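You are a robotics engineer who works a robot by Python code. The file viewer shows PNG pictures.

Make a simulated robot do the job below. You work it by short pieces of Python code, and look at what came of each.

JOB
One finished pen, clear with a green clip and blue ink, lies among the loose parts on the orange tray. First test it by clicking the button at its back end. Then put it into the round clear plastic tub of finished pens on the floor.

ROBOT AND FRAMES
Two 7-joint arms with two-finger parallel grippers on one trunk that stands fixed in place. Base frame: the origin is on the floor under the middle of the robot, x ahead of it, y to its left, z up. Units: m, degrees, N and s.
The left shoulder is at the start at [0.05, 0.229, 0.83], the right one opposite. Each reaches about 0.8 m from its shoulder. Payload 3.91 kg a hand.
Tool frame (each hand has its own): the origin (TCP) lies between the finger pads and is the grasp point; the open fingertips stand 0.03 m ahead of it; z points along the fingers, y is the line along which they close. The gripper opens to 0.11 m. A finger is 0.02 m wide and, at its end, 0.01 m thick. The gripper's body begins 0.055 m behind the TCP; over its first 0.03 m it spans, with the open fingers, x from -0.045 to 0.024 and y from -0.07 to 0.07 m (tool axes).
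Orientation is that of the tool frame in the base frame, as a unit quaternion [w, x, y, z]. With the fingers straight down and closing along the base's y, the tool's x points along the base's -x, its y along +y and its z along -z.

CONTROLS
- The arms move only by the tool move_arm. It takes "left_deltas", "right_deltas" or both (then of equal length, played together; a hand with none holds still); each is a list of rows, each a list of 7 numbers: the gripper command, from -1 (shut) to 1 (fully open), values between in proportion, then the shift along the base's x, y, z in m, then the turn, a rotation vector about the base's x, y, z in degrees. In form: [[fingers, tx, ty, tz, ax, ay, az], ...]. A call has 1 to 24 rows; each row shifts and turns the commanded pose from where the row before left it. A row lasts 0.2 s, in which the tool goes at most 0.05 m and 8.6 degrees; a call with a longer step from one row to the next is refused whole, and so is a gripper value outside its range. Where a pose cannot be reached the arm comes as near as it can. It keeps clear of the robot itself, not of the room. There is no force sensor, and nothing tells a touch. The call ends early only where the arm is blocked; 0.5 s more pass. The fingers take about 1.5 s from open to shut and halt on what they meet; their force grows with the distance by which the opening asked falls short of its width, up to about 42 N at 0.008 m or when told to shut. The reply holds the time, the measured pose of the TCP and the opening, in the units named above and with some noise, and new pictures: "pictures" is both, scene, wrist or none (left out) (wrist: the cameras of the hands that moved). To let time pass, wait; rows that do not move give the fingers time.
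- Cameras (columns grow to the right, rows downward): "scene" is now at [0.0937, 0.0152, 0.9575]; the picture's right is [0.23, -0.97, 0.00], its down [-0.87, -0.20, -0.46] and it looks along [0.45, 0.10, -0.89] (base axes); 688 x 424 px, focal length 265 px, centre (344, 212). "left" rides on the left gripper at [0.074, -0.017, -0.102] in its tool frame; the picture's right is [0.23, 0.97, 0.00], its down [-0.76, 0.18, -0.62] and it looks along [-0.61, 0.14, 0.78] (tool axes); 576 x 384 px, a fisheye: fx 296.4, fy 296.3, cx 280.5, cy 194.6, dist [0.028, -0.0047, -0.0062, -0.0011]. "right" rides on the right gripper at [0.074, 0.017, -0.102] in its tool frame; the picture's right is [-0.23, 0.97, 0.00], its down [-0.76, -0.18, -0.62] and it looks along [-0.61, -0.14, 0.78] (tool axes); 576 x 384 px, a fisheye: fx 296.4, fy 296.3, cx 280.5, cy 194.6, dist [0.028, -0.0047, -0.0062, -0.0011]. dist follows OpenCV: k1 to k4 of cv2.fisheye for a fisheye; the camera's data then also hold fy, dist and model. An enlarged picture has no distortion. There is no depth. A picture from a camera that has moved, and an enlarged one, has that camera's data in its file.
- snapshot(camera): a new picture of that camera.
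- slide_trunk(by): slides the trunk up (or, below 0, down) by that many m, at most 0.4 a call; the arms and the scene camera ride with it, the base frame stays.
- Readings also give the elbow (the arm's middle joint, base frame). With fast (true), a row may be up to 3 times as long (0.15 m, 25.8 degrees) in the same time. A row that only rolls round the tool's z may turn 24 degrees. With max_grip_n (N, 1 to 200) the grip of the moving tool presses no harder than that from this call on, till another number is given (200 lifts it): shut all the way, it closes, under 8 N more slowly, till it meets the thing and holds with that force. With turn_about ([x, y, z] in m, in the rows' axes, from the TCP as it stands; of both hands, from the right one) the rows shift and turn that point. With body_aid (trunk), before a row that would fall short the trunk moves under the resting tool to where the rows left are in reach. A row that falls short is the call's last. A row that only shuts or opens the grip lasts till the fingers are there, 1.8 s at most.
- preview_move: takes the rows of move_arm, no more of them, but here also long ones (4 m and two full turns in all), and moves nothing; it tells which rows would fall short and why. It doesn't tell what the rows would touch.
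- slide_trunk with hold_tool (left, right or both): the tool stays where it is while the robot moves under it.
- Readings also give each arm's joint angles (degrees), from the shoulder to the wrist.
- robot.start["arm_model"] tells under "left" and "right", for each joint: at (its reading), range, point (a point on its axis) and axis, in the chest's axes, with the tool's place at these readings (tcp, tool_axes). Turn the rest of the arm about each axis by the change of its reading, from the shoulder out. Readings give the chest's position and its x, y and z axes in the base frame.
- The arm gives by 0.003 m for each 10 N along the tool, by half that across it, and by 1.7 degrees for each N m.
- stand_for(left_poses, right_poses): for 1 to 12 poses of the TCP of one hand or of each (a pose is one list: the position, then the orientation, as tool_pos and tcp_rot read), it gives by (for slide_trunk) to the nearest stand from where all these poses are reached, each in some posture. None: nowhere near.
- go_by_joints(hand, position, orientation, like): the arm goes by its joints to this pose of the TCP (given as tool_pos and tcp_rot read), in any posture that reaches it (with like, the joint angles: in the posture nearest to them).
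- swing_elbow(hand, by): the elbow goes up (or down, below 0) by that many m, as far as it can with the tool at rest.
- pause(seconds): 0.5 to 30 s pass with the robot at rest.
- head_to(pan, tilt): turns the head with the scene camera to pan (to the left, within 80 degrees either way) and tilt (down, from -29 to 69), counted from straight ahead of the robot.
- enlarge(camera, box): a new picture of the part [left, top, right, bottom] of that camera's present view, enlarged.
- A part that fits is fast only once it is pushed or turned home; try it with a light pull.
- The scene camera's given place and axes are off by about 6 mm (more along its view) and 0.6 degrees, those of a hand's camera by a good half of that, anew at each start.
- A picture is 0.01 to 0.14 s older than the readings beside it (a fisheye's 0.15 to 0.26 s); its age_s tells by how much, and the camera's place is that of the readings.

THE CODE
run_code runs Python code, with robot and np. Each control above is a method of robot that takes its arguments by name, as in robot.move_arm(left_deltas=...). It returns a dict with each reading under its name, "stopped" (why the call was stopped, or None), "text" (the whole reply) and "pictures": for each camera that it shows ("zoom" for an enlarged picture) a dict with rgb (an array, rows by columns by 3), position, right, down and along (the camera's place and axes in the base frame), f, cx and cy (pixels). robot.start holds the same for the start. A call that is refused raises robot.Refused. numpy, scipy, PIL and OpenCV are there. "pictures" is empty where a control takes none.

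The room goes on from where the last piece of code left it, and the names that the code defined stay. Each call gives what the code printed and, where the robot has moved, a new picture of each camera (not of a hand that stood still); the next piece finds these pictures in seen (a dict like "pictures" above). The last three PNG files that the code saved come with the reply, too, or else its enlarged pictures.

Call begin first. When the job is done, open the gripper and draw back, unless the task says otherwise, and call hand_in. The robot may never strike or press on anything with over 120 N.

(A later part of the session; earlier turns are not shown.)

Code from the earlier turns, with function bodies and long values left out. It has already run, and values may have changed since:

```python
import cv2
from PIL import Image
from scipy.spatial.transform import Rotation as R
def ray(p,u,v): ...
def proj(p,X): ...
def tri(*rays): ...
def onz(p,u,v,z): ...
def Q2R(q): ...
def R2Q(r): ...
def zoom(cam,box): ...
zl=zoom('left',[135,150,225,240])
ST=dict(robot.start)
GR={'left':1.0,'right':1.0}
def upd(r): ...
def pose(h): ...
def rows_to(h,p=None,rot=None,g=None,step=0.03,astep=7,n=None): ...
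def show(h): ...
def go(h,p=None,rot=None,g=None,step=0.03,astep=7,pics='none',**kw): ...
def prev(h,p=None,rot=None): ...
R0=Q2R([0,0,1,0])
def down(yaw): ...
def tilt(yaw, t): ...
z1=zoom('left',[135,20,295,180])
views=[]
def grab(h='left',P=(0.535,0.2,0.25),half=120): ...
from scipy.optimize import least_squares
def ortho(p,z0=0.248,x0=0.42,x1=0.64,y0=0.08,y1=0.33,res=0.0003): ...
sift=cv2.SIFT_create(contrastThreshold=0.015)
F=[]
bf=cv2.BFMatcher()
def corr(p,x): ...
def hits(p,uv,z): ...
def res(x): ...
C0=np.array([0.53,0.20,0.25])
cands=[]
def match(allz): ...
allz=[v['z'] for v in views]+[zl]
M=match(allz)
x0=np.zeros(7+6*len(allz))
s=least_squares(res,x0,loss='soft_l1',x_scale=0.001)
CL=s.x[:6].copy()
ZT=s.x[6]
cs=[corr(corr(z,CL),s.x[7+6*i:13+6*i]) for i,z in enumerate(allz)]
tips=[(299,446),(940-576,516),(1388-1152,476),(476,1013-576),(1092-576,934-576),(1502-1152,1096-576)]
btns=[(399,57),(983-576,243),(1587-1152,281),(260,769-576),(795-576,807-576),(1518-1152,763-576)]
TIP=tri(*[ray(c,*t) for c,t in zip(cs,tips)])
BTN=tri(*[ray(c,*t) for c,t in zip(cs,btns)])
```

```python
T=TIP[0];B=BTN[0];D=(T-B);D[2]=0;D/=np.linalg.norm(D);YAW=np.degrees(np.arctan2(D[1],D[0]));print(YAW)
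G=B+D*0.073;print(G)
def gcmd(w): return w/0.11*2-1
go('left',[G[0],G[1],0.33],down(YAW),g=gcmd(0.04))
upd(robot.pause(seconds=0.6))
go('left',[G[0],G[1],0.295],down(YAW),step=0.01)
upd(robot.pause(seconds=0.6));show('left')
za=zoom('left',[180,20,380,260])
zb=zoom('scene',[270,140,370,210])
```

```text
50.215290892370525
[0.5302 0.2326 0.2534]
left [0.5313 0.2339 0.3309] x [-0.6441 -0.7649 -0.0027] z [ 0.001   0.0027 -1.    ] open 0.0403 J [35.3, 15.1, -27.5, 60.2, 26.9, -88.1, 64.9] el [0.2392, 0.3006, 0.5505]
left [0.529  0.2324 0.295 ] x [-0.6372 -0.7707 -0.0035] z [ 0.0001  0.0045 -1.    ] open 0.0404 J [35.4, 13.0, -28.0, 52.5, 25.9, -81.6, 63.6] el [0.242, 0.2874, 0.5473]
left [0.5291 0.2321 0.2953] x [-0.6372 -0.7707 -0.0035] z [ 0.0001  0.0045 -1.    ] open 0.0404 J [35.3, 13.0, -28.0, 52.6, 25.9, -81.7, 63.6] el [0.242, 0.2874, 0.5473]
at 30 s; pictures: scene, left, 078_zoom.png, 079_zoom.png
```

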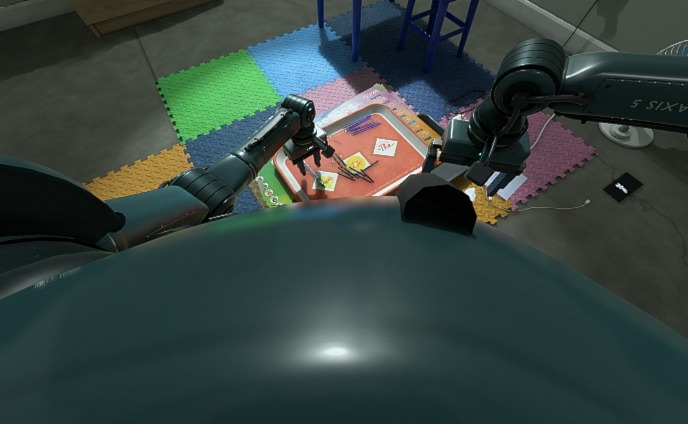

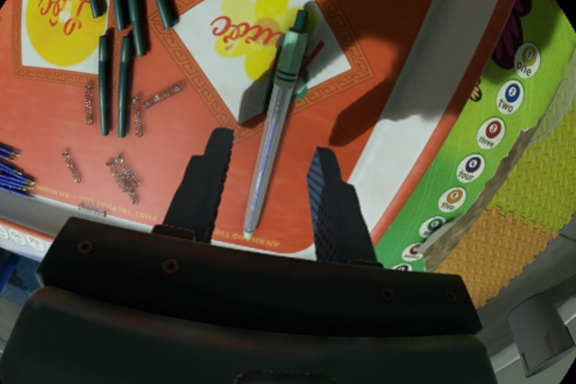

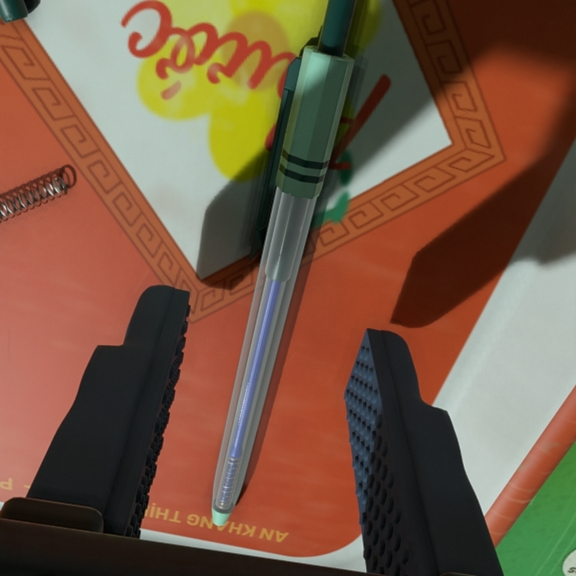

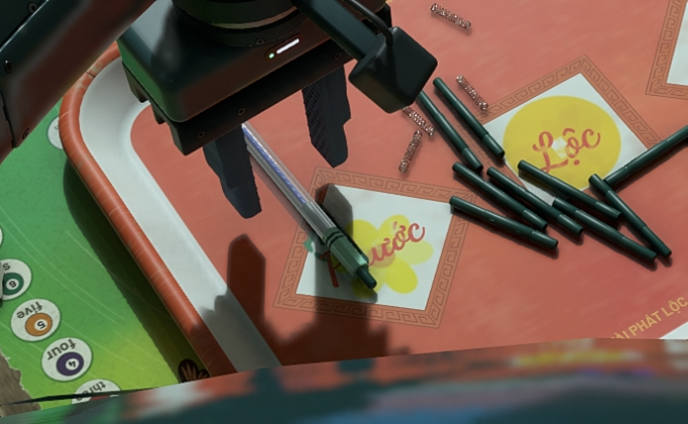

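```python
c=corr(za,CL);p,r=pose('left')
for y in(-0.02,0.02):
    for x in (-0.005,0,0.005): print(x,y,proj(c,p+r.apply([x,y,0.03])))
for uv in [(219,524),(338,20),(272,285)]:
    print(r.inv().apply(onz(c,*uv,0.254)-p))
go('left',[G[0],G[1],0.286],down(YAW),step=0.005)
upd(robot.pause(seconds=0.5));show('left')
go('left',[G[0],G[1],0.2805],down(YAW),step=0.003)
upd(robot.pause(seconds=0.6));show('left')
za=zoom('left',[180,10,380,240])
zb=zoom('scene',[280,145,350,200])
```

```text
-0.005 -0.02 [181.2886 351.7991]
0 -0.02 [183.8046 334.027 ]
0.005 -0.02 [186.4249 315.518 ]
-0.005 0.02 [340.5244 382.2141]
0 0.02 [346.0634 365.6895]
0.005 0.02 [351.8235 348.5055]
[-0.0748 -0.0008  0.0416]
[ 0.0676 -0.0003  0.0411]
[ 0.0117 -0.0013  0.0413]
left [0.5305 0.2315 0.2855] x [-0.6372 -0.7707  0.0044] z [ 0.0007 -0.0063 -1.    ] open 0.0404 J [36.0, 12.2, -27.8, 49.2, 26.0, -79.3, 62.5] el [0.2436, 0.2865, 0.5486]
left [0.5306 0.2315 0.2858] x [-0.6372 -0.7707  0.0026] z [ 0.0026 -0.0054 -1.    ] open 0.0404 J [36.0, 12.3, -27.8, 49.3, 26.0, -79.3, 62.5] el [0.2449, 0.2903, 0.5474]
left [0.5303 0.2314 0.2815] x [-0.6455 -0.7638 -0.    ] z [ 0.  0. -1.] open 0.0404 J [36.1, 11.9, -28.2, 48.0, 25.6, -78.3, 62.0] el [0.2424, 0.2847, 0.5508]
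left [0.5306 0.2319 0.2813] x [-0.6455 -0.7638 -0.0008] z [-0.0008  0.0018 -1.    ] open 0.0404 J [36.2, 11.9, -28.2, 47.7, 25.7, -78.3, 61.9] el [0.2463, 0.2813, 0.5506]
at 33 s; pictures: scene, left, 085_zoom.png, 086_zoom.png
```

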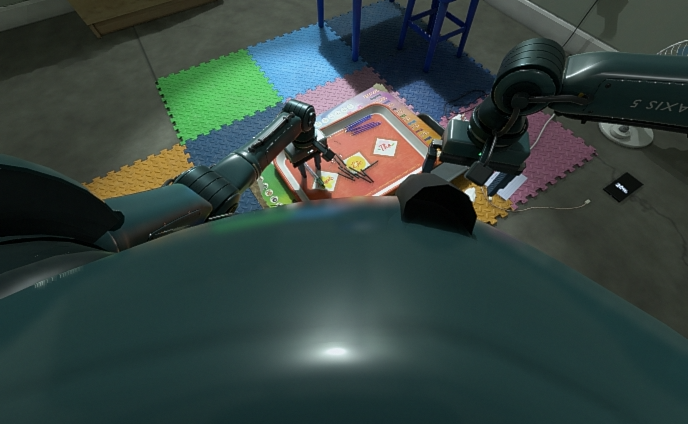

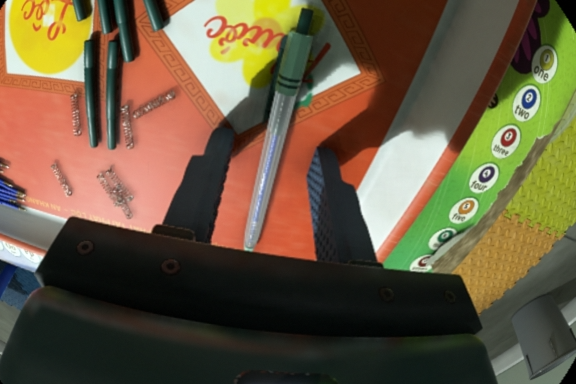

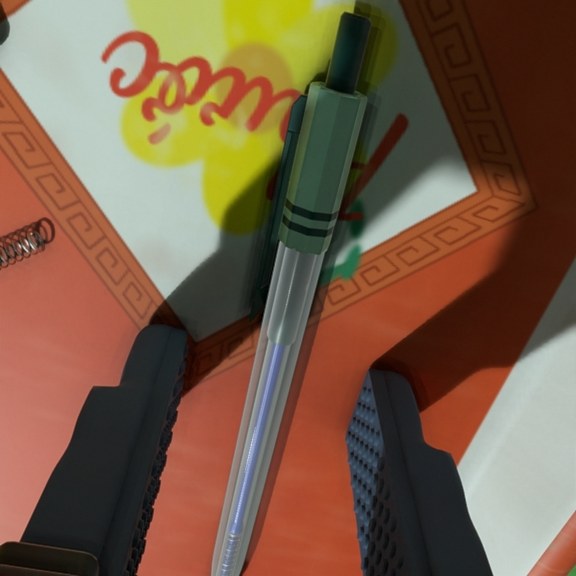

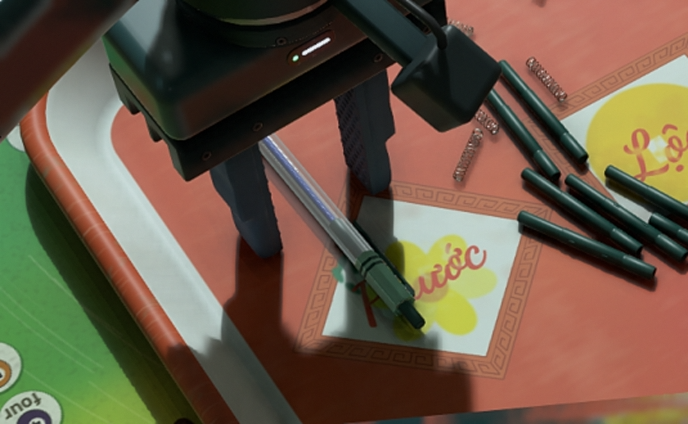

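```python
za=zoom('left',[290,115,370,195])
zb=zoom('scene',[296,166,326,190])
zc=zoom('right',[440,75,540,150])
for i in range(4):
    upd(robot.pause(seconds=0.5));print(ST['left_tool_pos'],ST['chest position'])
```

```text
[0.5306, 0.2319, 0.2813] [0.0006, -0.0007, 0.7847]
[0.5305, 0.232, 0.2796] [0.0006, -0.0007, 0.7847]
[0.5305, 0.232, 0.2796] [0.0006, -0.0007, 0.7847]
[0.5306, 0.232, 0.2796] [0.0006, -0.0007, 0.7847]
at 35 s; pictures: scene, 088_zoom.png, 089_zoom.png, 090_zoom.png
```

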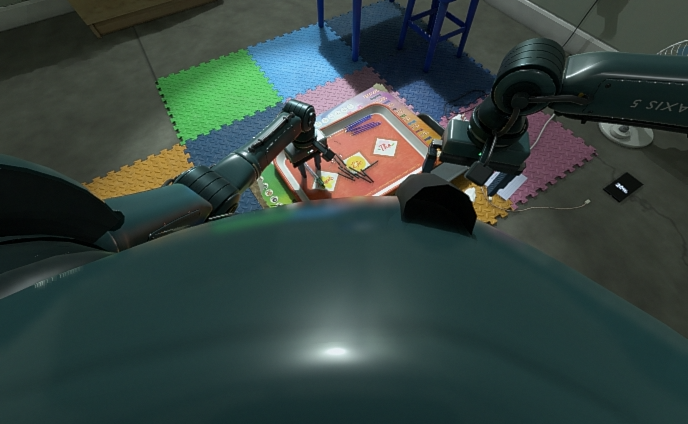

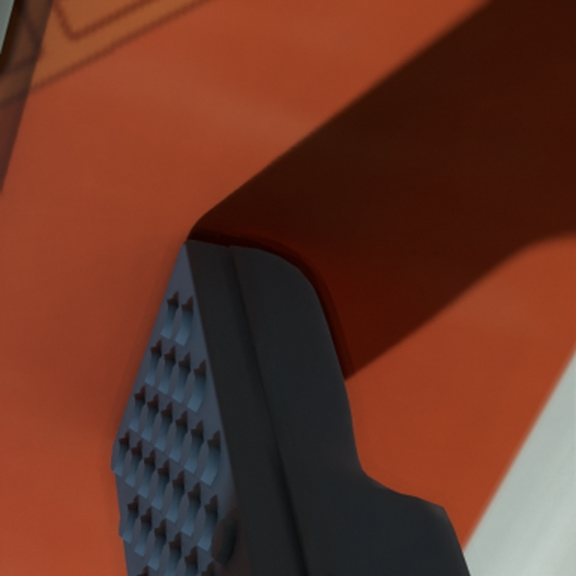

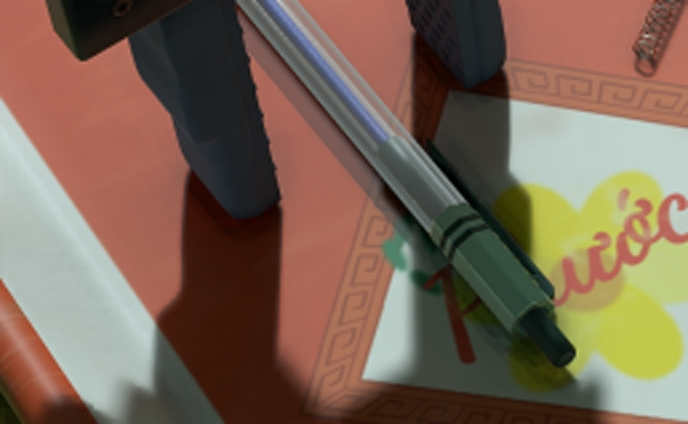

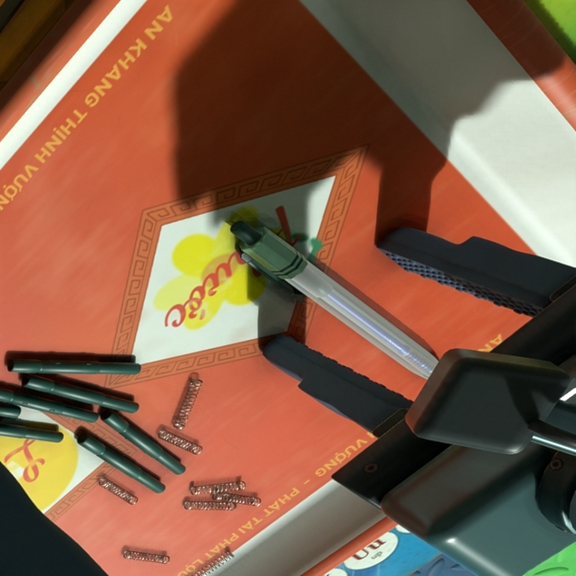

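```python
GR['left']=-1
r=upd(robot.move_arm(left_deltas=[[-1,0,0,0,0,0,0]]*3,max_grip_n=25,pictures='none'));print(r['text'])
upd(robot.pause(seconds=0.6));show('left')
za=zoom('left',[180,10,380,240])
zb=zoom('scene',[280,145,350,200])
```

```text
time: 36.6
left_tool_pos: [0.5306, 0.232, 0.2796]
left_tcp_rot: [0.0, -0.421, 0.907, 0.001]
left_opening: 0.0085
left_joint angles: [36.2, 11.9, -28.2, 47.7, 25.7, -78.3, 61.9]
left_elbow: [0.2463, 0.2813, 0.5506]
right_tool_pos: [0.399, -0.1191, 0.5249]
right_tcp_rot: [0.0, 0.0, 1.0, -0.001]
right_opening: 0.11
right_joint angles: [90.1, 36.6, -103.4, 112.4, -95.1, 77.7, -103.7]
right_elbow: [0.3103, -0.4001, 0.7755]
left joints allow a turn about the tool's z of: [240.0, -100.0]
trunk travel left (down, up): [-0.005, 0.498]
chest position: [0.0006, -0.0007, 0.7847]
chest axes: [[1.0, 0.0, 0.0], [0.0, 1.0, 0.0], [0.0, 0.0, 1.0]]
head pan, tilt: [13.2, 62.8]
left [0.5306 0.232  0.2796] x [-0.6455 -0.7638 -0.0008] z [-0.0008  0.0018 -1.    ] open 0.0085 J [36.2, 11.9, -28.2, 47.7, 25.7, -78.3, 61.9] el [0.2463, 0.2813, 0.5506]
at 37 s; pictures: scene, left, 098_zoom.png, 099_zoom.png
```

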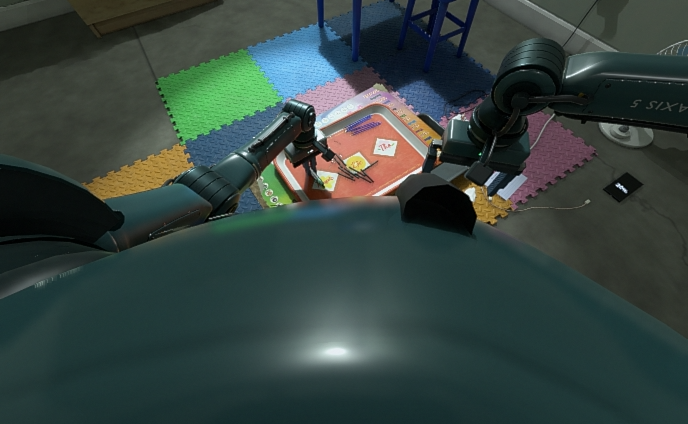

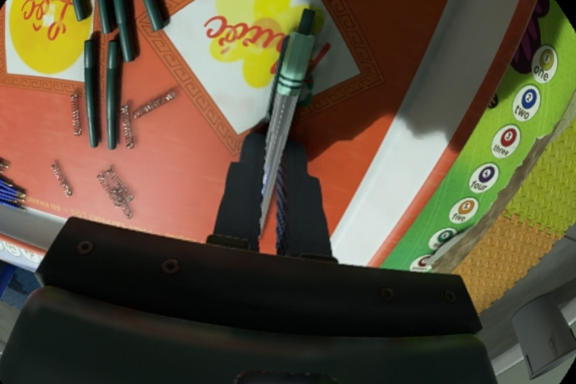

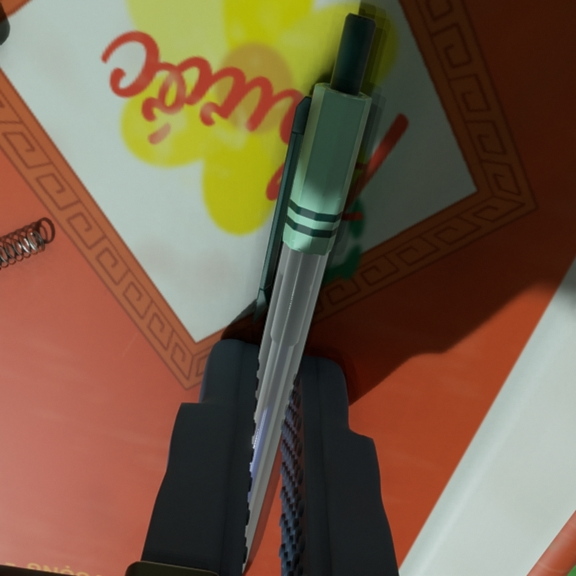

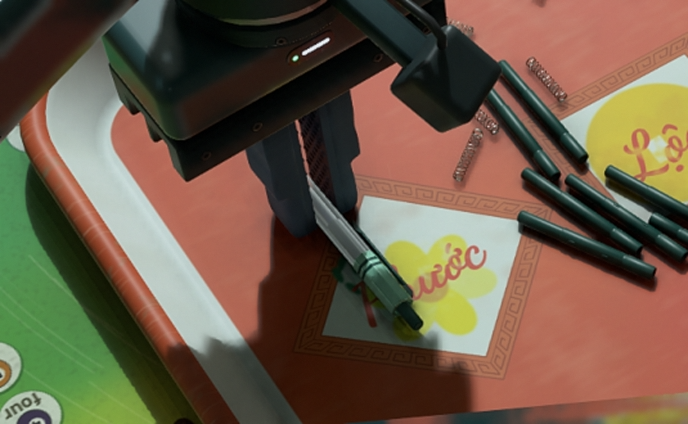

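```python
go('left',[G[0],G[1],0.32],down(YAW),step=0.008)
upd(robot.pause(seconds=0.6))
zh=zoom('left',[180,10,380,240])
zb=zoom('scene',[280,135,360,200])
```

```text
left [0.5294 0.2334 0.3206] x [-0.6386 -0.7695  0.0046] z [-0.0063 -0.0007 -1.    ] open 0.0085 J [35.2, 14.3, -26.9, 57.8, 26.3, -86.7, 64.3] el [0.2365, 0.2982, 0.5496]
at 39 s; pictures: scene, left, 103_zoom.png, 104_zoom.png
```

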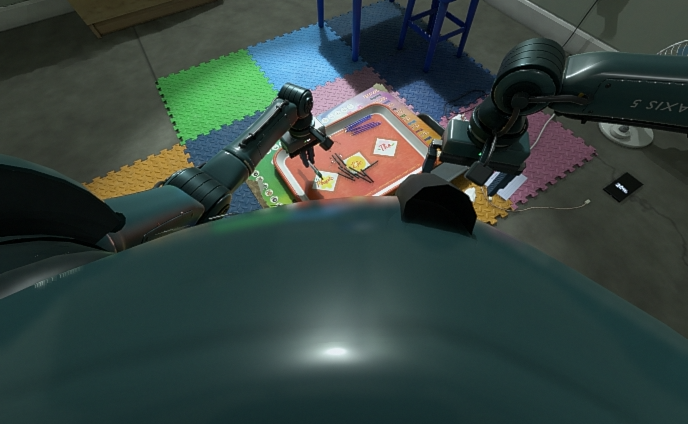

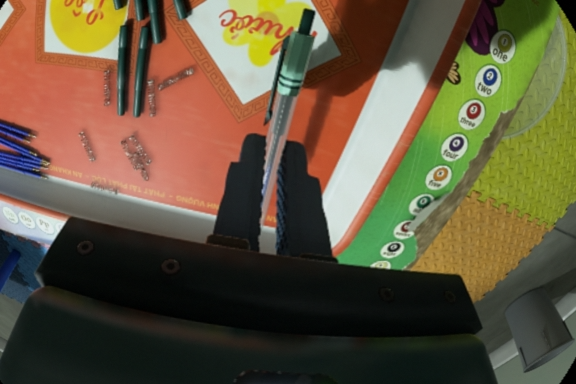

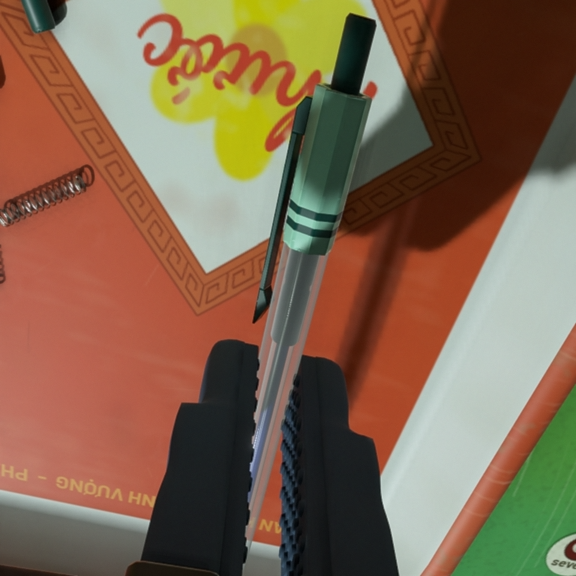

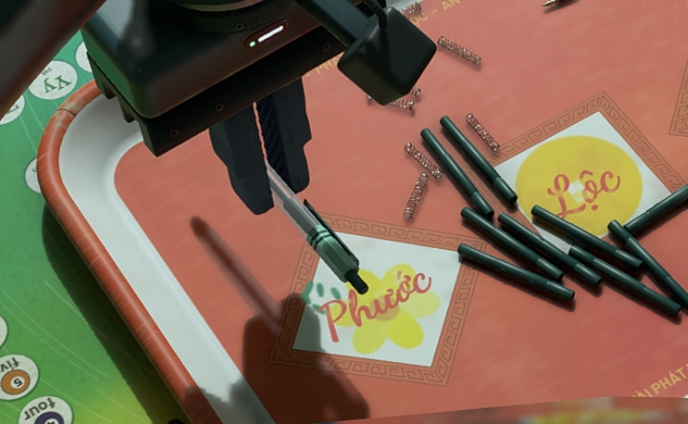

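```python
c=corr(zh,CL);p,r=pose('left')
def tool_hit(c,p,r,uv,zt):
    o,d=ray(c,*uv);o=r.inv().apply(o-p);d=r.inv().apply(d)
    return o+d*(zt-o[2])/d[2]
for uv in [(361,16),(343,90),(305,250),(262,470)]:
    print(tool_hit(c,p,r,uv,0.0255))
RR=R.from_euler('x',90,degrees=True)*R0
print(RR.as_matrix())
PL=np.array([0.48,0.15,0.455])
prev('left',PL,down(90))
prev('right',[0.48,-0.04,0.43],RR)
prev('right',[0.48,0.06,0.43],RR)
```

```text
[ 0.0732 -0.0004  0.0255]
[ 0.0626 -0.0004  0.0255]
[ 0.0347 -0.0002  0.0255]
[-0.0213  0.0024  0.0255]
[[-1.  0.  0.]
 [ 0.  0.  1.]
 [ 0.  1. -0.]]
every row is in reach
right hand would fall short: row 10, 11, 12 (row 10: joint 7 at its end (1 is at the shoulder); short by 0.005 m and 3.0 degrees; another posture of the arm reaches the last pose; with body_aid the robot looks for a place from which the rows are in reach)
right hand would fall short: row 10, 11, 12 (row 10: joint 7 at its end (1 is at the shoulder); short by 0.004 m and 1.0 degrees; another posture of the arm reaches the last pose; with body_aid the robot looks for a place from which the rows are in reach)
at 39 s; pictures: scene
```

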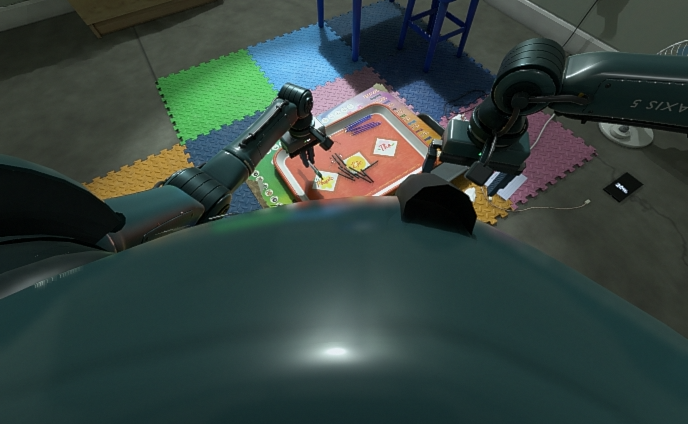

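```python
def horiz(yaw,roll):
    return R.from_euler('z',yaw-90,degrees=True)*RR*R.from_euler('z',roll,degrees=True)
for yaw in (90,70):
  for roll in (-90,-45,30,45,60,90,135):
    rot=horiz(yaw,roll);d=rot.as_matrix()[:,2]
    print(yaw,roll,rot.as_matrix()[:,0],end=' ')
    prev('right',np.array([0.48,0.15,0.43])-d*0.17,rot)
```

```text
90 -90 [-0. -0. -1.] every row is in reach
90 -45 [-0.7071 -0.     -0.7071] right hand would fall short: row 8, 9, 10, 11, 12 (row 8: joint 7 at its end (1 is at the shoulder); short by 0.011 m and 7.0 degrees; another posture of the arm reaches the last pose; with body_aid the robot looks for a place from which the rows are in reach)
90 30 [-0.866  0.     0.5  ] every row is in reach
90 45 [-0.7071  0.      0.7071] every row is in reach
90 60 [-0.5    0.     0.866] every row is in reach
90 90 [-0.  0.  1.] every row is in reach
90 135 [0.7071 0.     0.7071] every row is in reach
70 -90 [-0.  0. -1.] every row is in reach
70 -45 [-0.6645  0.2418 -0.7071] every row is in reach
70 30 [-0.8138  0.2962  0.5   ] every row is in reach
70 45 [-0.6645  0.2418  0.7071] every row is in reach
70 60 [-0.4698  0.171   0.866 ] every row is in reach
70 90 [0. 0. 1.] every row is in reach
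70 135 [ 0.6645 -0.2418  0.7071] every row is in reach
at 39 s; pictures: scene
```

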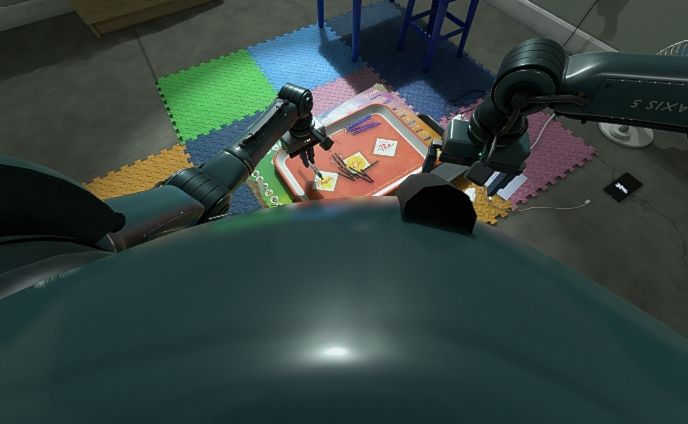

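```python
YC=80
RC=horiz(YC,30);DC=RC.as_matrix()[:,2]
PL=np.array([0.48,0.15,0.455])
BT=PL+down(YC).apply([0.0732,-0.0003,0.0255]);print(BT)
PR0=BT-DC*(0.03+0.11)
prev('right',PR0,RC)
go('right',PR0,RC,g=-1)
go('left',[0.52,0.22,0.40],down(60),step=0.02)
go('left',PL,down(YC),step=0.02,astep=5)
upd(robot.pause(seconds=0.6));show('left');show('right')
```

```text
[0.4676 0.0779 0.4295]
every row is in reach
right [ 0.4458 -0.0601  0.4304] x [-0.8536  0.1554  0.4972] z [0.1821 0.9833 0.0055] open 0.0 J [21.1, 31.5, -47.2, 75.9, -36.5, 51.7, -173.0] el [0.1633, -0.3795, 0.5353]
left [0.5204 0.2195 0.4014] x [-0.4984 -0.8669 -0.0087] z [ 0.0087  0.005  -1.    ] open 0.0085 J [34.2, 16.0, -24.4, 75.4, 26.4, -101.4, 78.8] el [0.2355, 0.3076, 0.546]
left [0.4813 0.1513 0.4536] x [-0.1775 -0.9841  0.0087] z [-0.0036 -0.0082 -1.    ] open 0.0085 J [31.6, 8.6, -23.5, 89.9, 21.6, -115.3, 105.8] el [0.2272, 0.2667, 0.533]
left [0.4812 0.1514 0.4536] x [-0.176  -0.9844  0.0046] z [-0.0046 -0.0039 -1.    ] open 0.0085 J [31.6, 8.6, -23.5, 89.9, 21.6, -115.3, 105.9] el [0.2272, 0.2667, 0.533]
right [ 0.4456 -0.06    0.4303] x [-0.8531  0.1554  0.498 ] z [0.1794 0.9838 0.0003] open 0.0 J [21.2, 31.6, -47.4, 76.0, -36.5, 51.6, -172.9] el [0.1595, -0.3784, 0.5344]
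at 46 s; pictures: scene, right, left
```

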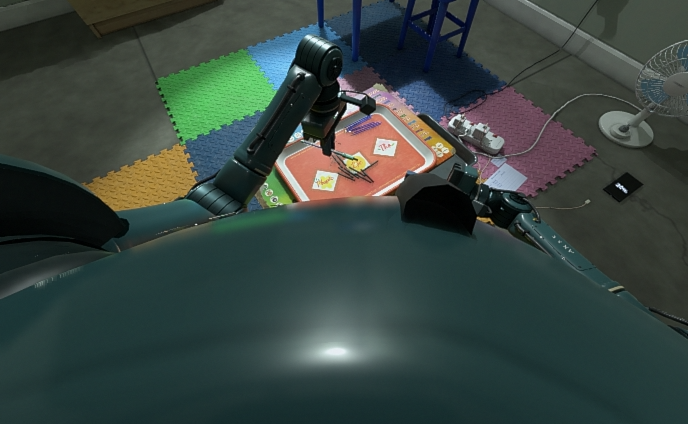

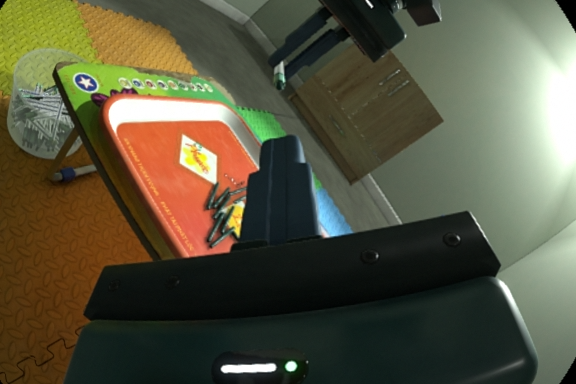

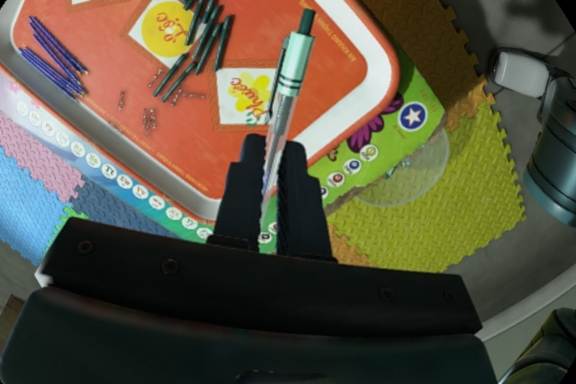

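```python
r=upd(robot.slide_trunk(by=0.04,hold_tool='both'));print(r['stopped']);show('left');show('right')
RC=horiz(YC,50)
go('right',BT-DC*(0.03+0.07),RC,step=0.015,astep=5)
upd(robot.pause(seconds=0.6));show('left');show('right')
sc=robot.snapshot(camera='scene')['pictures']['scene']
p,r=pose('left')
print(proj(sc,p+r.apply([-0.074,0,0.0255])),proj(sc,p+r.apply([0.073,0,0.0255])))
zs1=zoom('scene',[285,120,405,194])
zr1=zoom('right',[220,30,360,170])
```

```text
None
left [0.4813 0.1514 0.4534] x [-0.176  -0.9844  0.0046] z [-0.0046 -0.0039 -1.    ] open 0.0085 J [29.2, 8.9, -24.6, 86.0, 20.6, -108.9, 105.0] el [0.2157, 0.268, 0.5647]
right [ 0.4441 -0.0609  0.4301] x [-0.8531  0.1554  0.498 ] z [0.1794 0.9838 0.0003] open 0.0 J [15.8, 21.4, -33.3, 65.9, -51.0, 61.9, -172.4] el [0.1459, -0.3328, 0.5487]
right [ 0.4505 -0.0187  0.4299] x [-0.6293  0.1092  0.7695] z [0.1738 0.9848 0.0024] open 0.0 J [18.9, 18.0, -38.3, 63.7, -49.7, 57.8, -153.0] el [0.1635, -0.3118, 0.545]
left [0.4814 0.1513 0.4538] x [-0.176  -0.9844  0.0046] z [-0.0046 -0.0039 -1.    ] open 0.0085 J [29.2, 8.9, -24.6, 86.0, 20.6, -109.0, 105.0] el [0.2157, 0.268, 0.5647]
right [ 0.4496 -0.0192  0.4315] x [-0.6304  0.108   0.7687] z [0.1726 0.985  0.0031] open 0.0 J [18.9, 18.1, -38.3, 64.0, -49.8, 57.7, -153.0] el [0.1609, -0.3169, 0.5475]
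[299.5658 152.1893] [353.7486 171.0693]
at 49 s; pictures: scene, right, 135_zoom.png, 136_zoom.png
```

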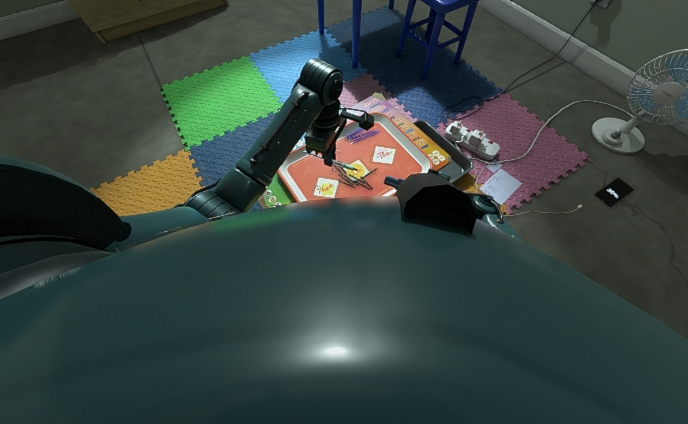

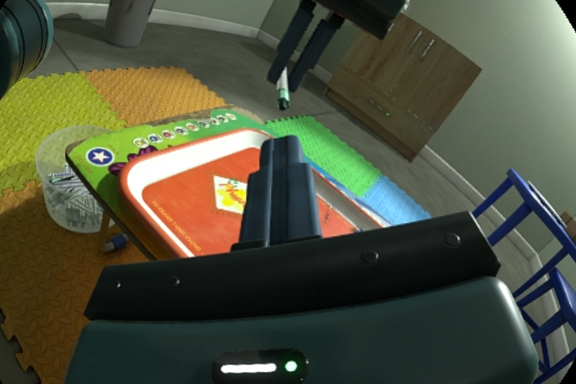

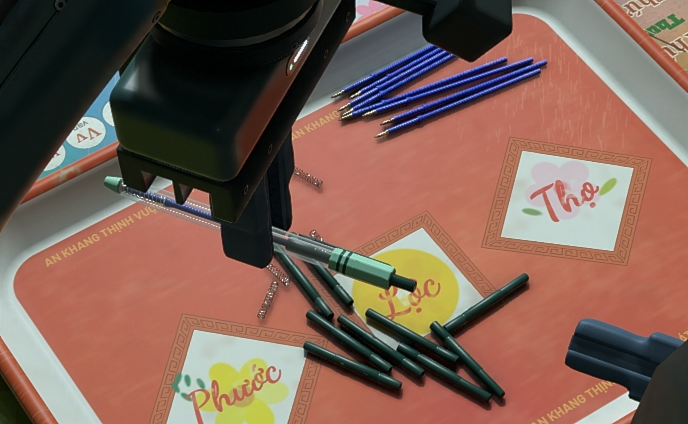

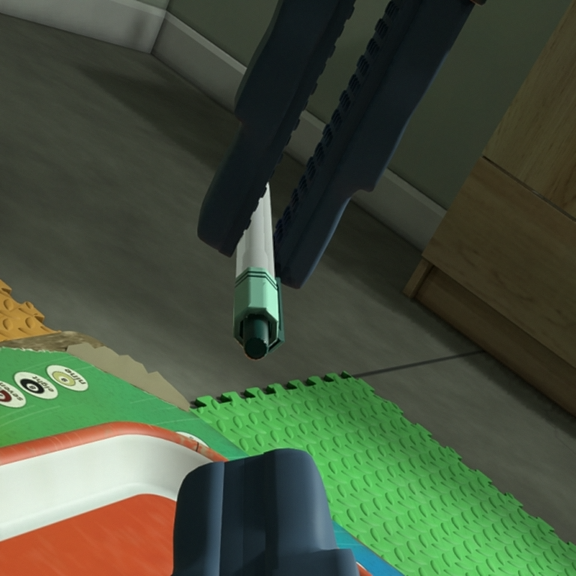

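```python
def btn():
    p,r=pose('left');return p+r.apply([0.0732,-0.0003,0.0255])
def rel():
    p,r=pose('right');d=btn()-(p+r.apply([0,0,0.03]))
    print('button in right-tip frame',r.inv().apply(d),'base',d)
go('right',btn()-DC*(0.03+0.012),RC,step=0.008,astep=5)
upd(robot.pause(seconds=1.0));show('left');show('right');rel()
zs1=zoom('scene',[290,135,390,197])
zr1=zoom('right',[235,80,335,180])
zl1=zoom('left',[255,0,355,100])
```

```text
right [0.4617 0.04   0.4274] x [-0.6304  0.108   0.7687] z [0.1726 0.985  0.0031] open 0.0 J [22.4, 10.2, -40.4, 57.2, -51.9, 54.8, -154.3] el [0.1812, -0.269, 0.5443]
left [0.4814 0.1513 0.4538] x [-0.176  -0.9844  0.0046] z [-0.0046 -0.0039 -1.    ] open 0.0085 J [29.2, 8.9, -24.6, 86.0, 20.6, -109.0, 105.0] el [0.2157, 0.268, 0.5647]
right [0.4619 0.0397 0.4276] x [-0.6304  0.108   0.7687] z [0.1726 0.985  0.0031] open 0.0 J [22.4, 10.2, -40.4, 57.3, -51.8, 54.8, -154.3] el [0.1812, -0.269, 0.5443]
button in right-tip frame [0.0008 0.0005 0.01  ] base [0.0016 0.0098 0.0009]
at 52 s; pictures: scene, right, 140_zoom.png, 141_zoom.png, 142_zoom.png
```

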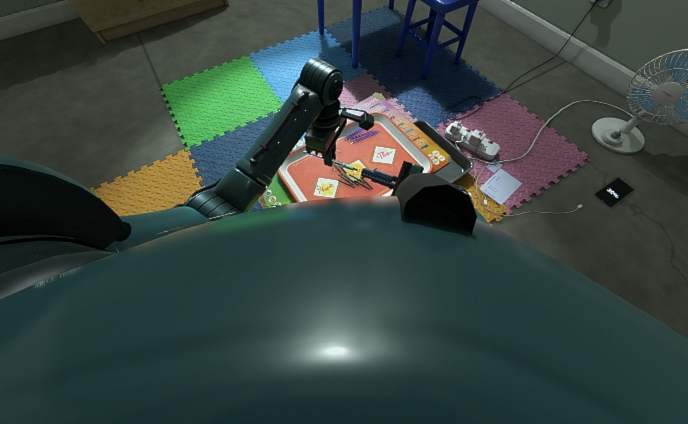

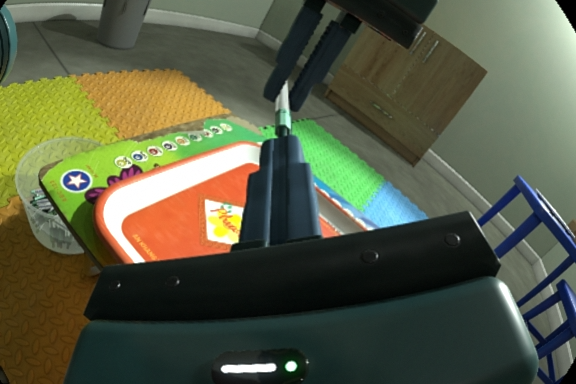

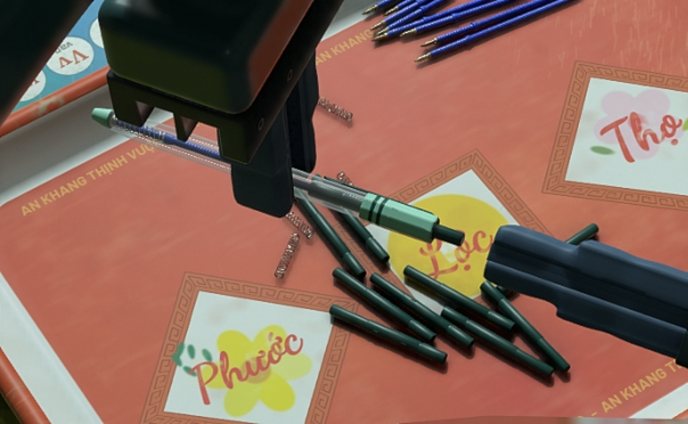

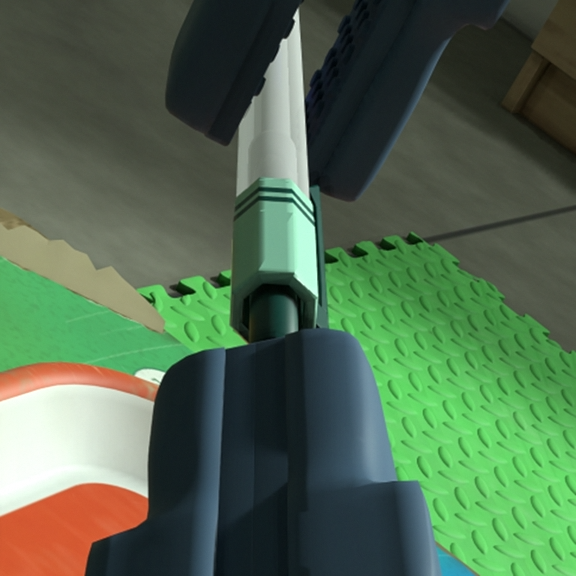

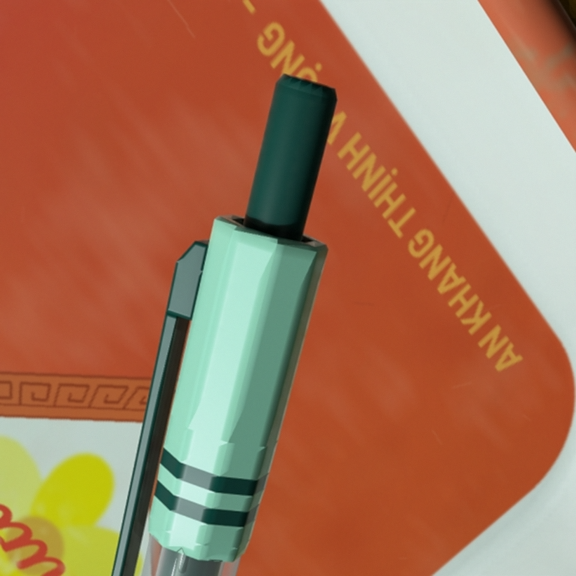

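```python
frames=[]
def look():
    a=zoom('left',[255,0,355,100]);b=zoom('scene',[292,140,372,190])
    A=a['rgb'][:424,100:420];Bm=b['rgb']
    frames.append((a,b));return np.hstack([A,Bm])
def push(d,side=(0,0,0)):
    v=DC*d+np.array(side)
    r=upd(robot.move_arm(right_deltas=[[-1,*map(float,v/2),0,0,0]]*2,pictures='none'))
    upd(robot.pause(seconds=0.5))
    print(r['stopped'],ST['right_tool_pos'],ST['left_tool_pos'],ST['left_opening'],end=' ');rel()
ims=[]
for d in (0.006,0.003,0.003):
    push(d);ims.append(look())
Image.fromarray(np.vstack(ims)).save('c.png')
```

```text
None [0.4628, 0.0429, 0.426] [0.4814, 0.1513, 0.4538] 0.0085 button in right-tip frame [0.0022 0.0013 0.0067] base [0.0007 0.0066 0.0025]
None [0.4631, 0.045, 0.4274] [0.4814, 0.1513, 0.4538] 0.0085 button in right-tip frame [0.0011 0.0004 0.0046] base [0.0004 0.0045 0.0011]
None [0.4646, 0.0485, 0.4273] [0.4814, 0.1513, 0.4538] 0.0085 button in right-tip frame [ 0.0018 -0.0002  0.0008] base [-0.0011  0.001   0.0012]
at 56 s; pictures: scene, right, c.png
```

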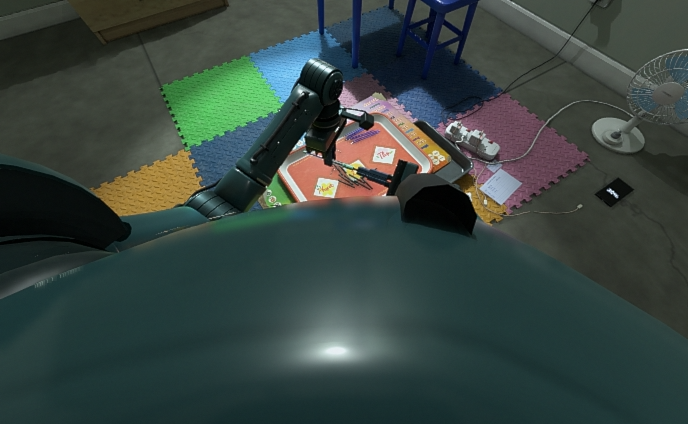

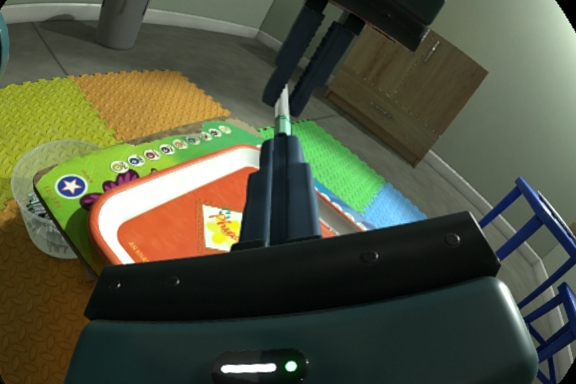

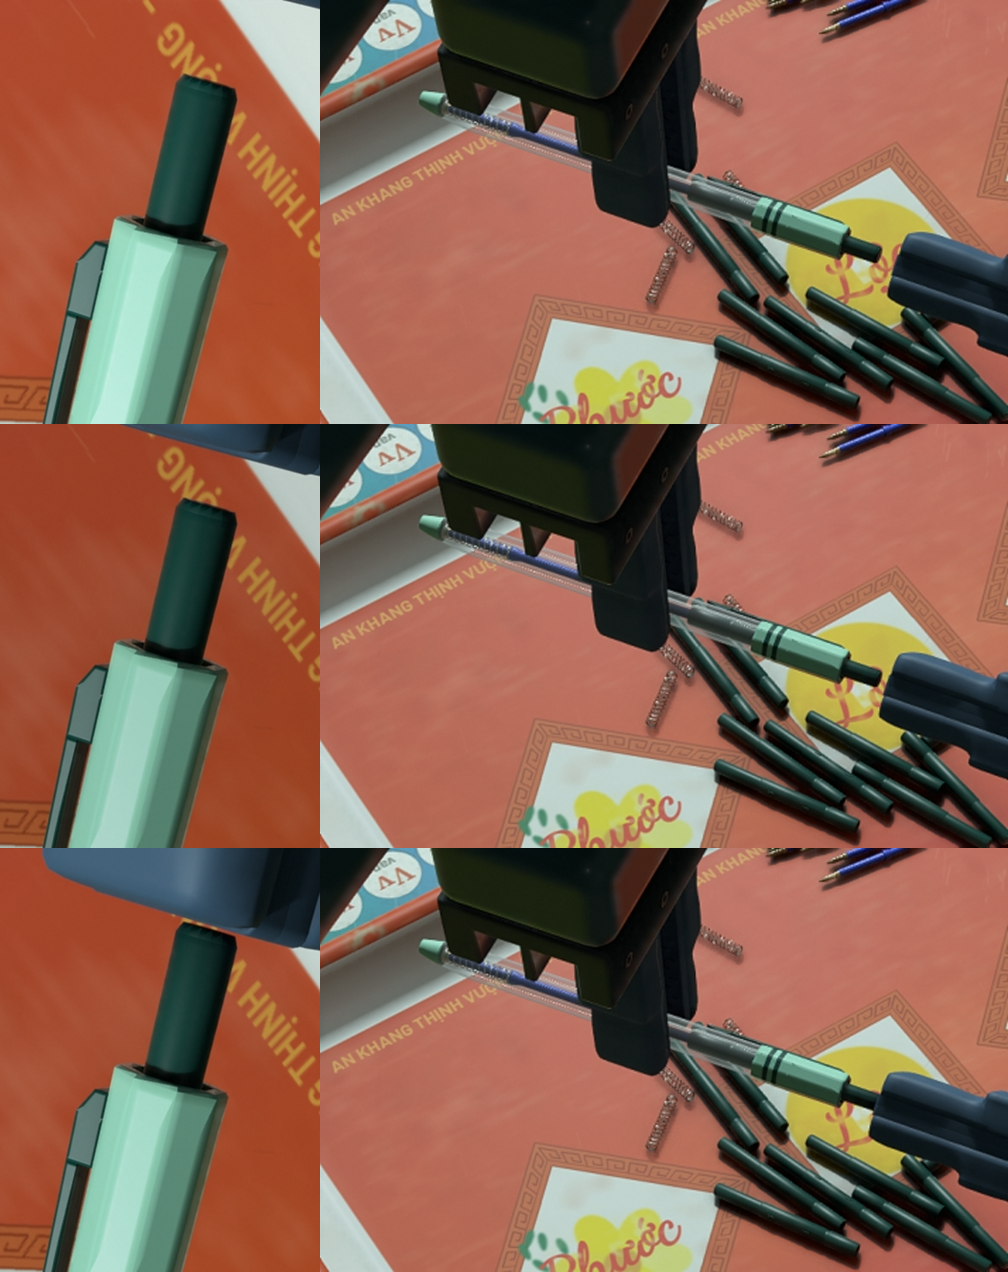

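```python
ims=[]
for d in (0.002,0.002,0.002):
    push(d);ims.append(look())
Image.fromarray(np.vstack(ims)).save('c.png')
```

```text
None [0.4655, 0.0503, 0.427] [0.4815, 0.1515, 0.4539] 0.0085 button in right-tip frame [ 0.0023 -0.0002 -0.0009] base [-0.0018 -0.0006  0.0016]
None [0.4649, 0.0512, 0.4269] [0.4814, 0.1515, 0.4539] 0.0085 button in right-tip frame [ 0.0021  0.0004 -0.0017] base [-0.0014 -0.0015  0.0018]
None [0.4664, 0.054, 0.4269] [0.4815, 0.1516, 0.4539] 0.0085 button in right-tip frame [ 0.0027 -0.0003 -0.0046] base [-0.0028 -0.0042  0.0018]
at 60 s; pictures: scene, right, c.png
```

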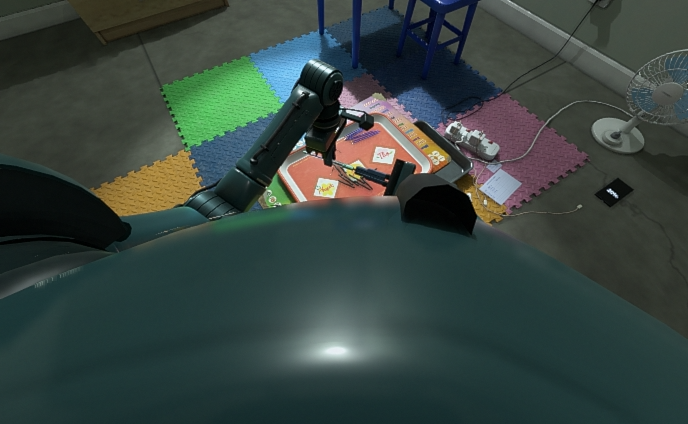

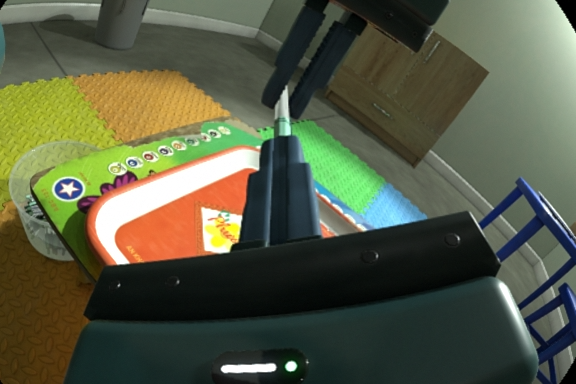

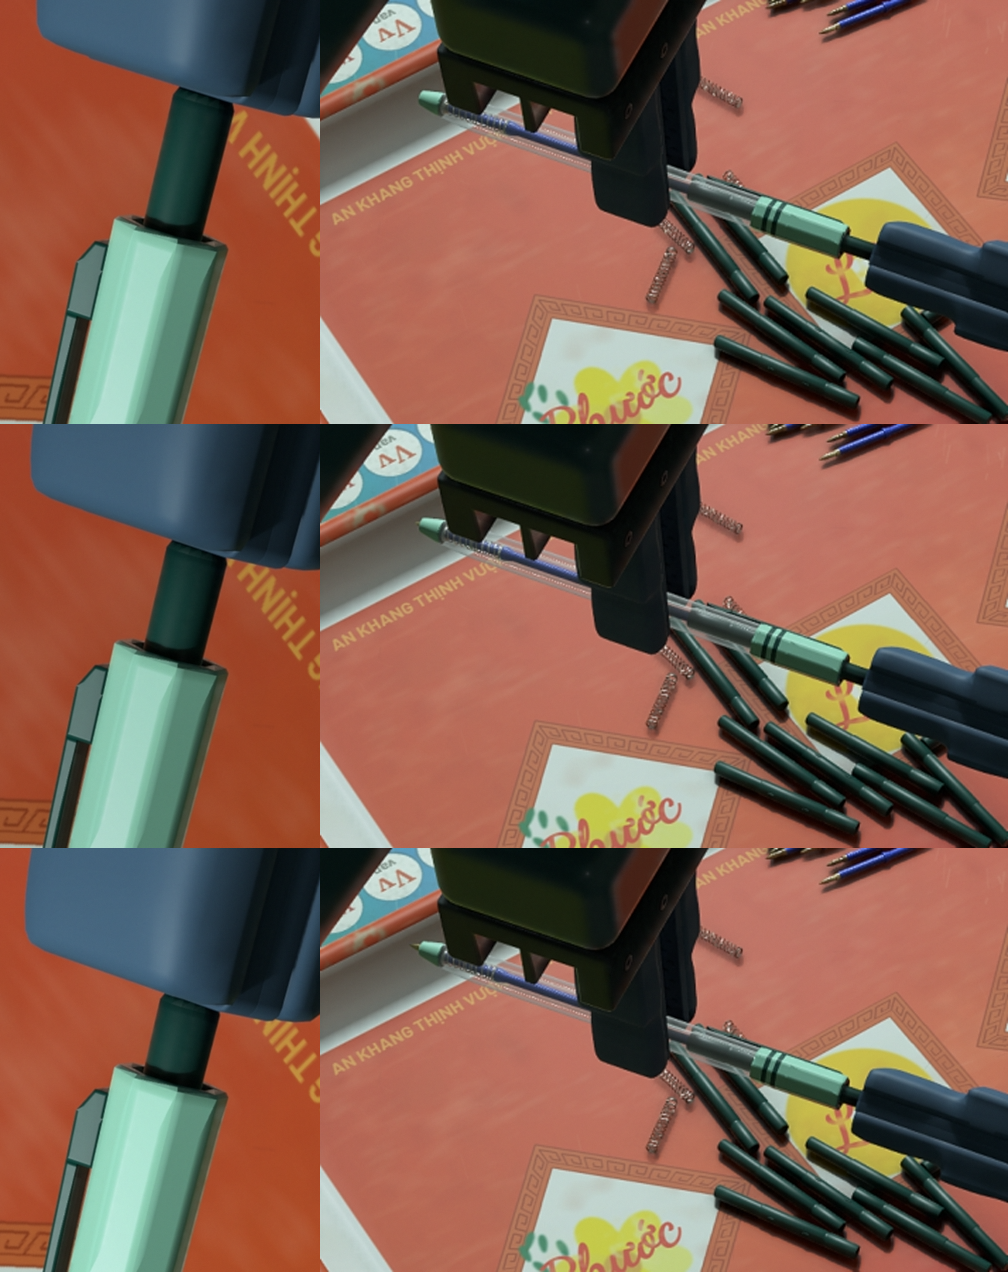

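```python
ims=[]
for d in (0.0015,0.0015):
    push(d);ims.append(look())
Image.fromarray(np.vstack(ims)).save('c.png')
```

```text
None [0.4672, 0.0566, 0.4258] [0.4815, 0.1516, 0.4539] 0.0085 button in right-tip frame [ 0.0037  0.0004 -0.0073] base [-0.0033 -0.0069  0.003 ]
None [0.466, 0.0568, 0.4274] [0.4815, 0.1517, 0.4539] 0.0085 button in right-tip frame [ 0.0018  0.0001 -0.0072] base [-0.0023 -0.0069  0.0014]
at 62 s; pictures: scene, right, c.png
```

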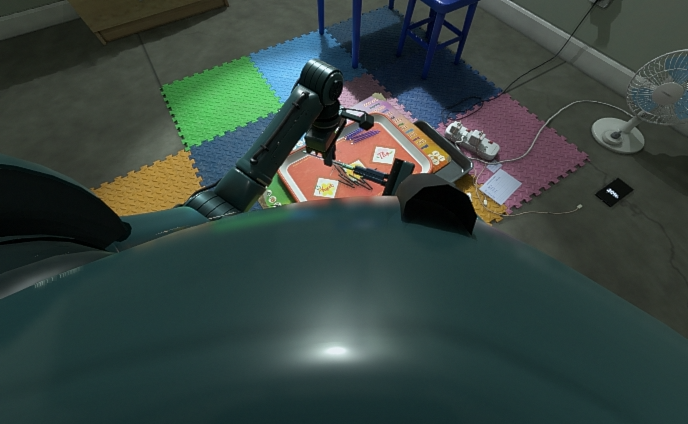

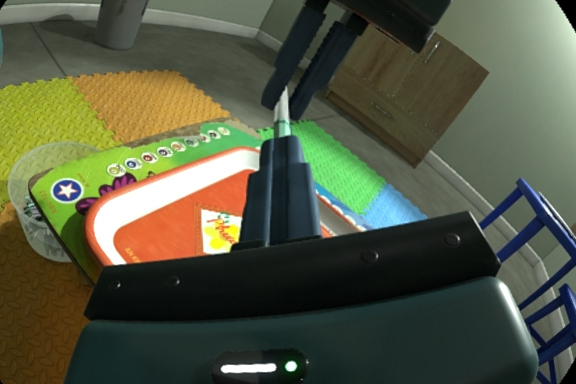

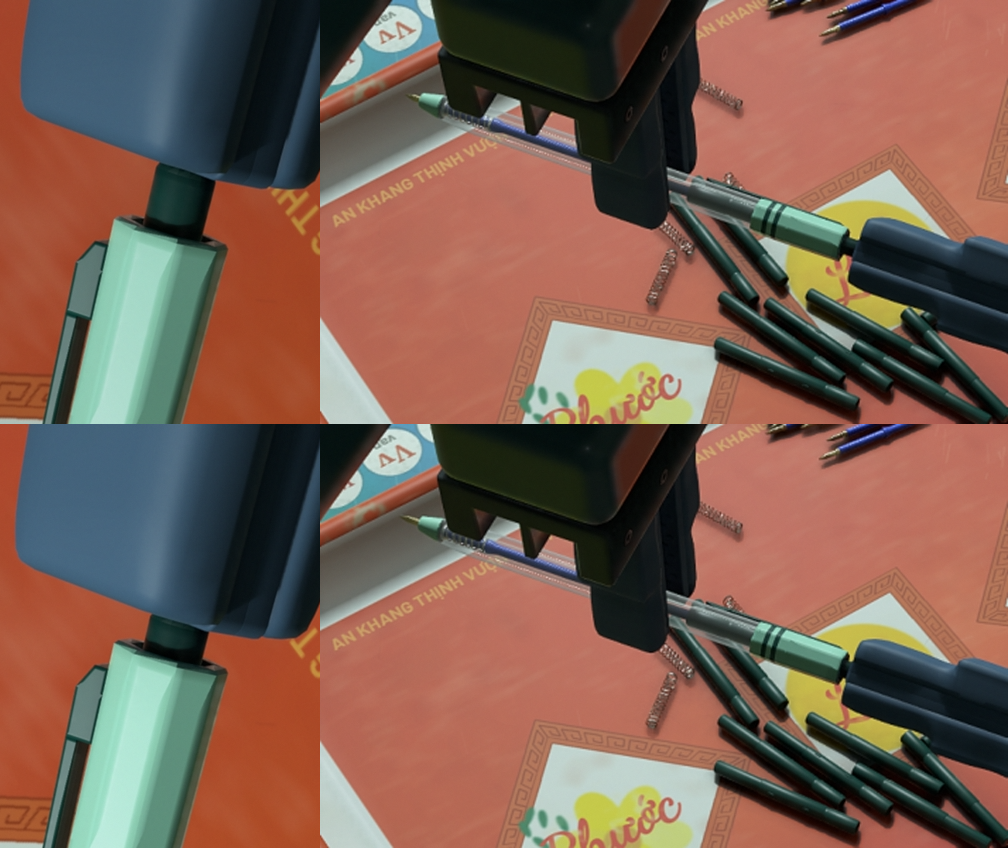

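```python
ims=[]
for d in (0.0012,):
    push(d);ims.append(look())
Image.fromarray(np.vstack(ims)).save('c.png')
```

```text
None [0.4673, 0.0588, 0.4257] [0.4822, 0.1528, 0.4537] 0.0085 button in right-tip frame [ 0.003   0.0004 -0.0081] base [-0.003  -0.0077  0.0026]
at 63 s; pictures: scene, c.png
```

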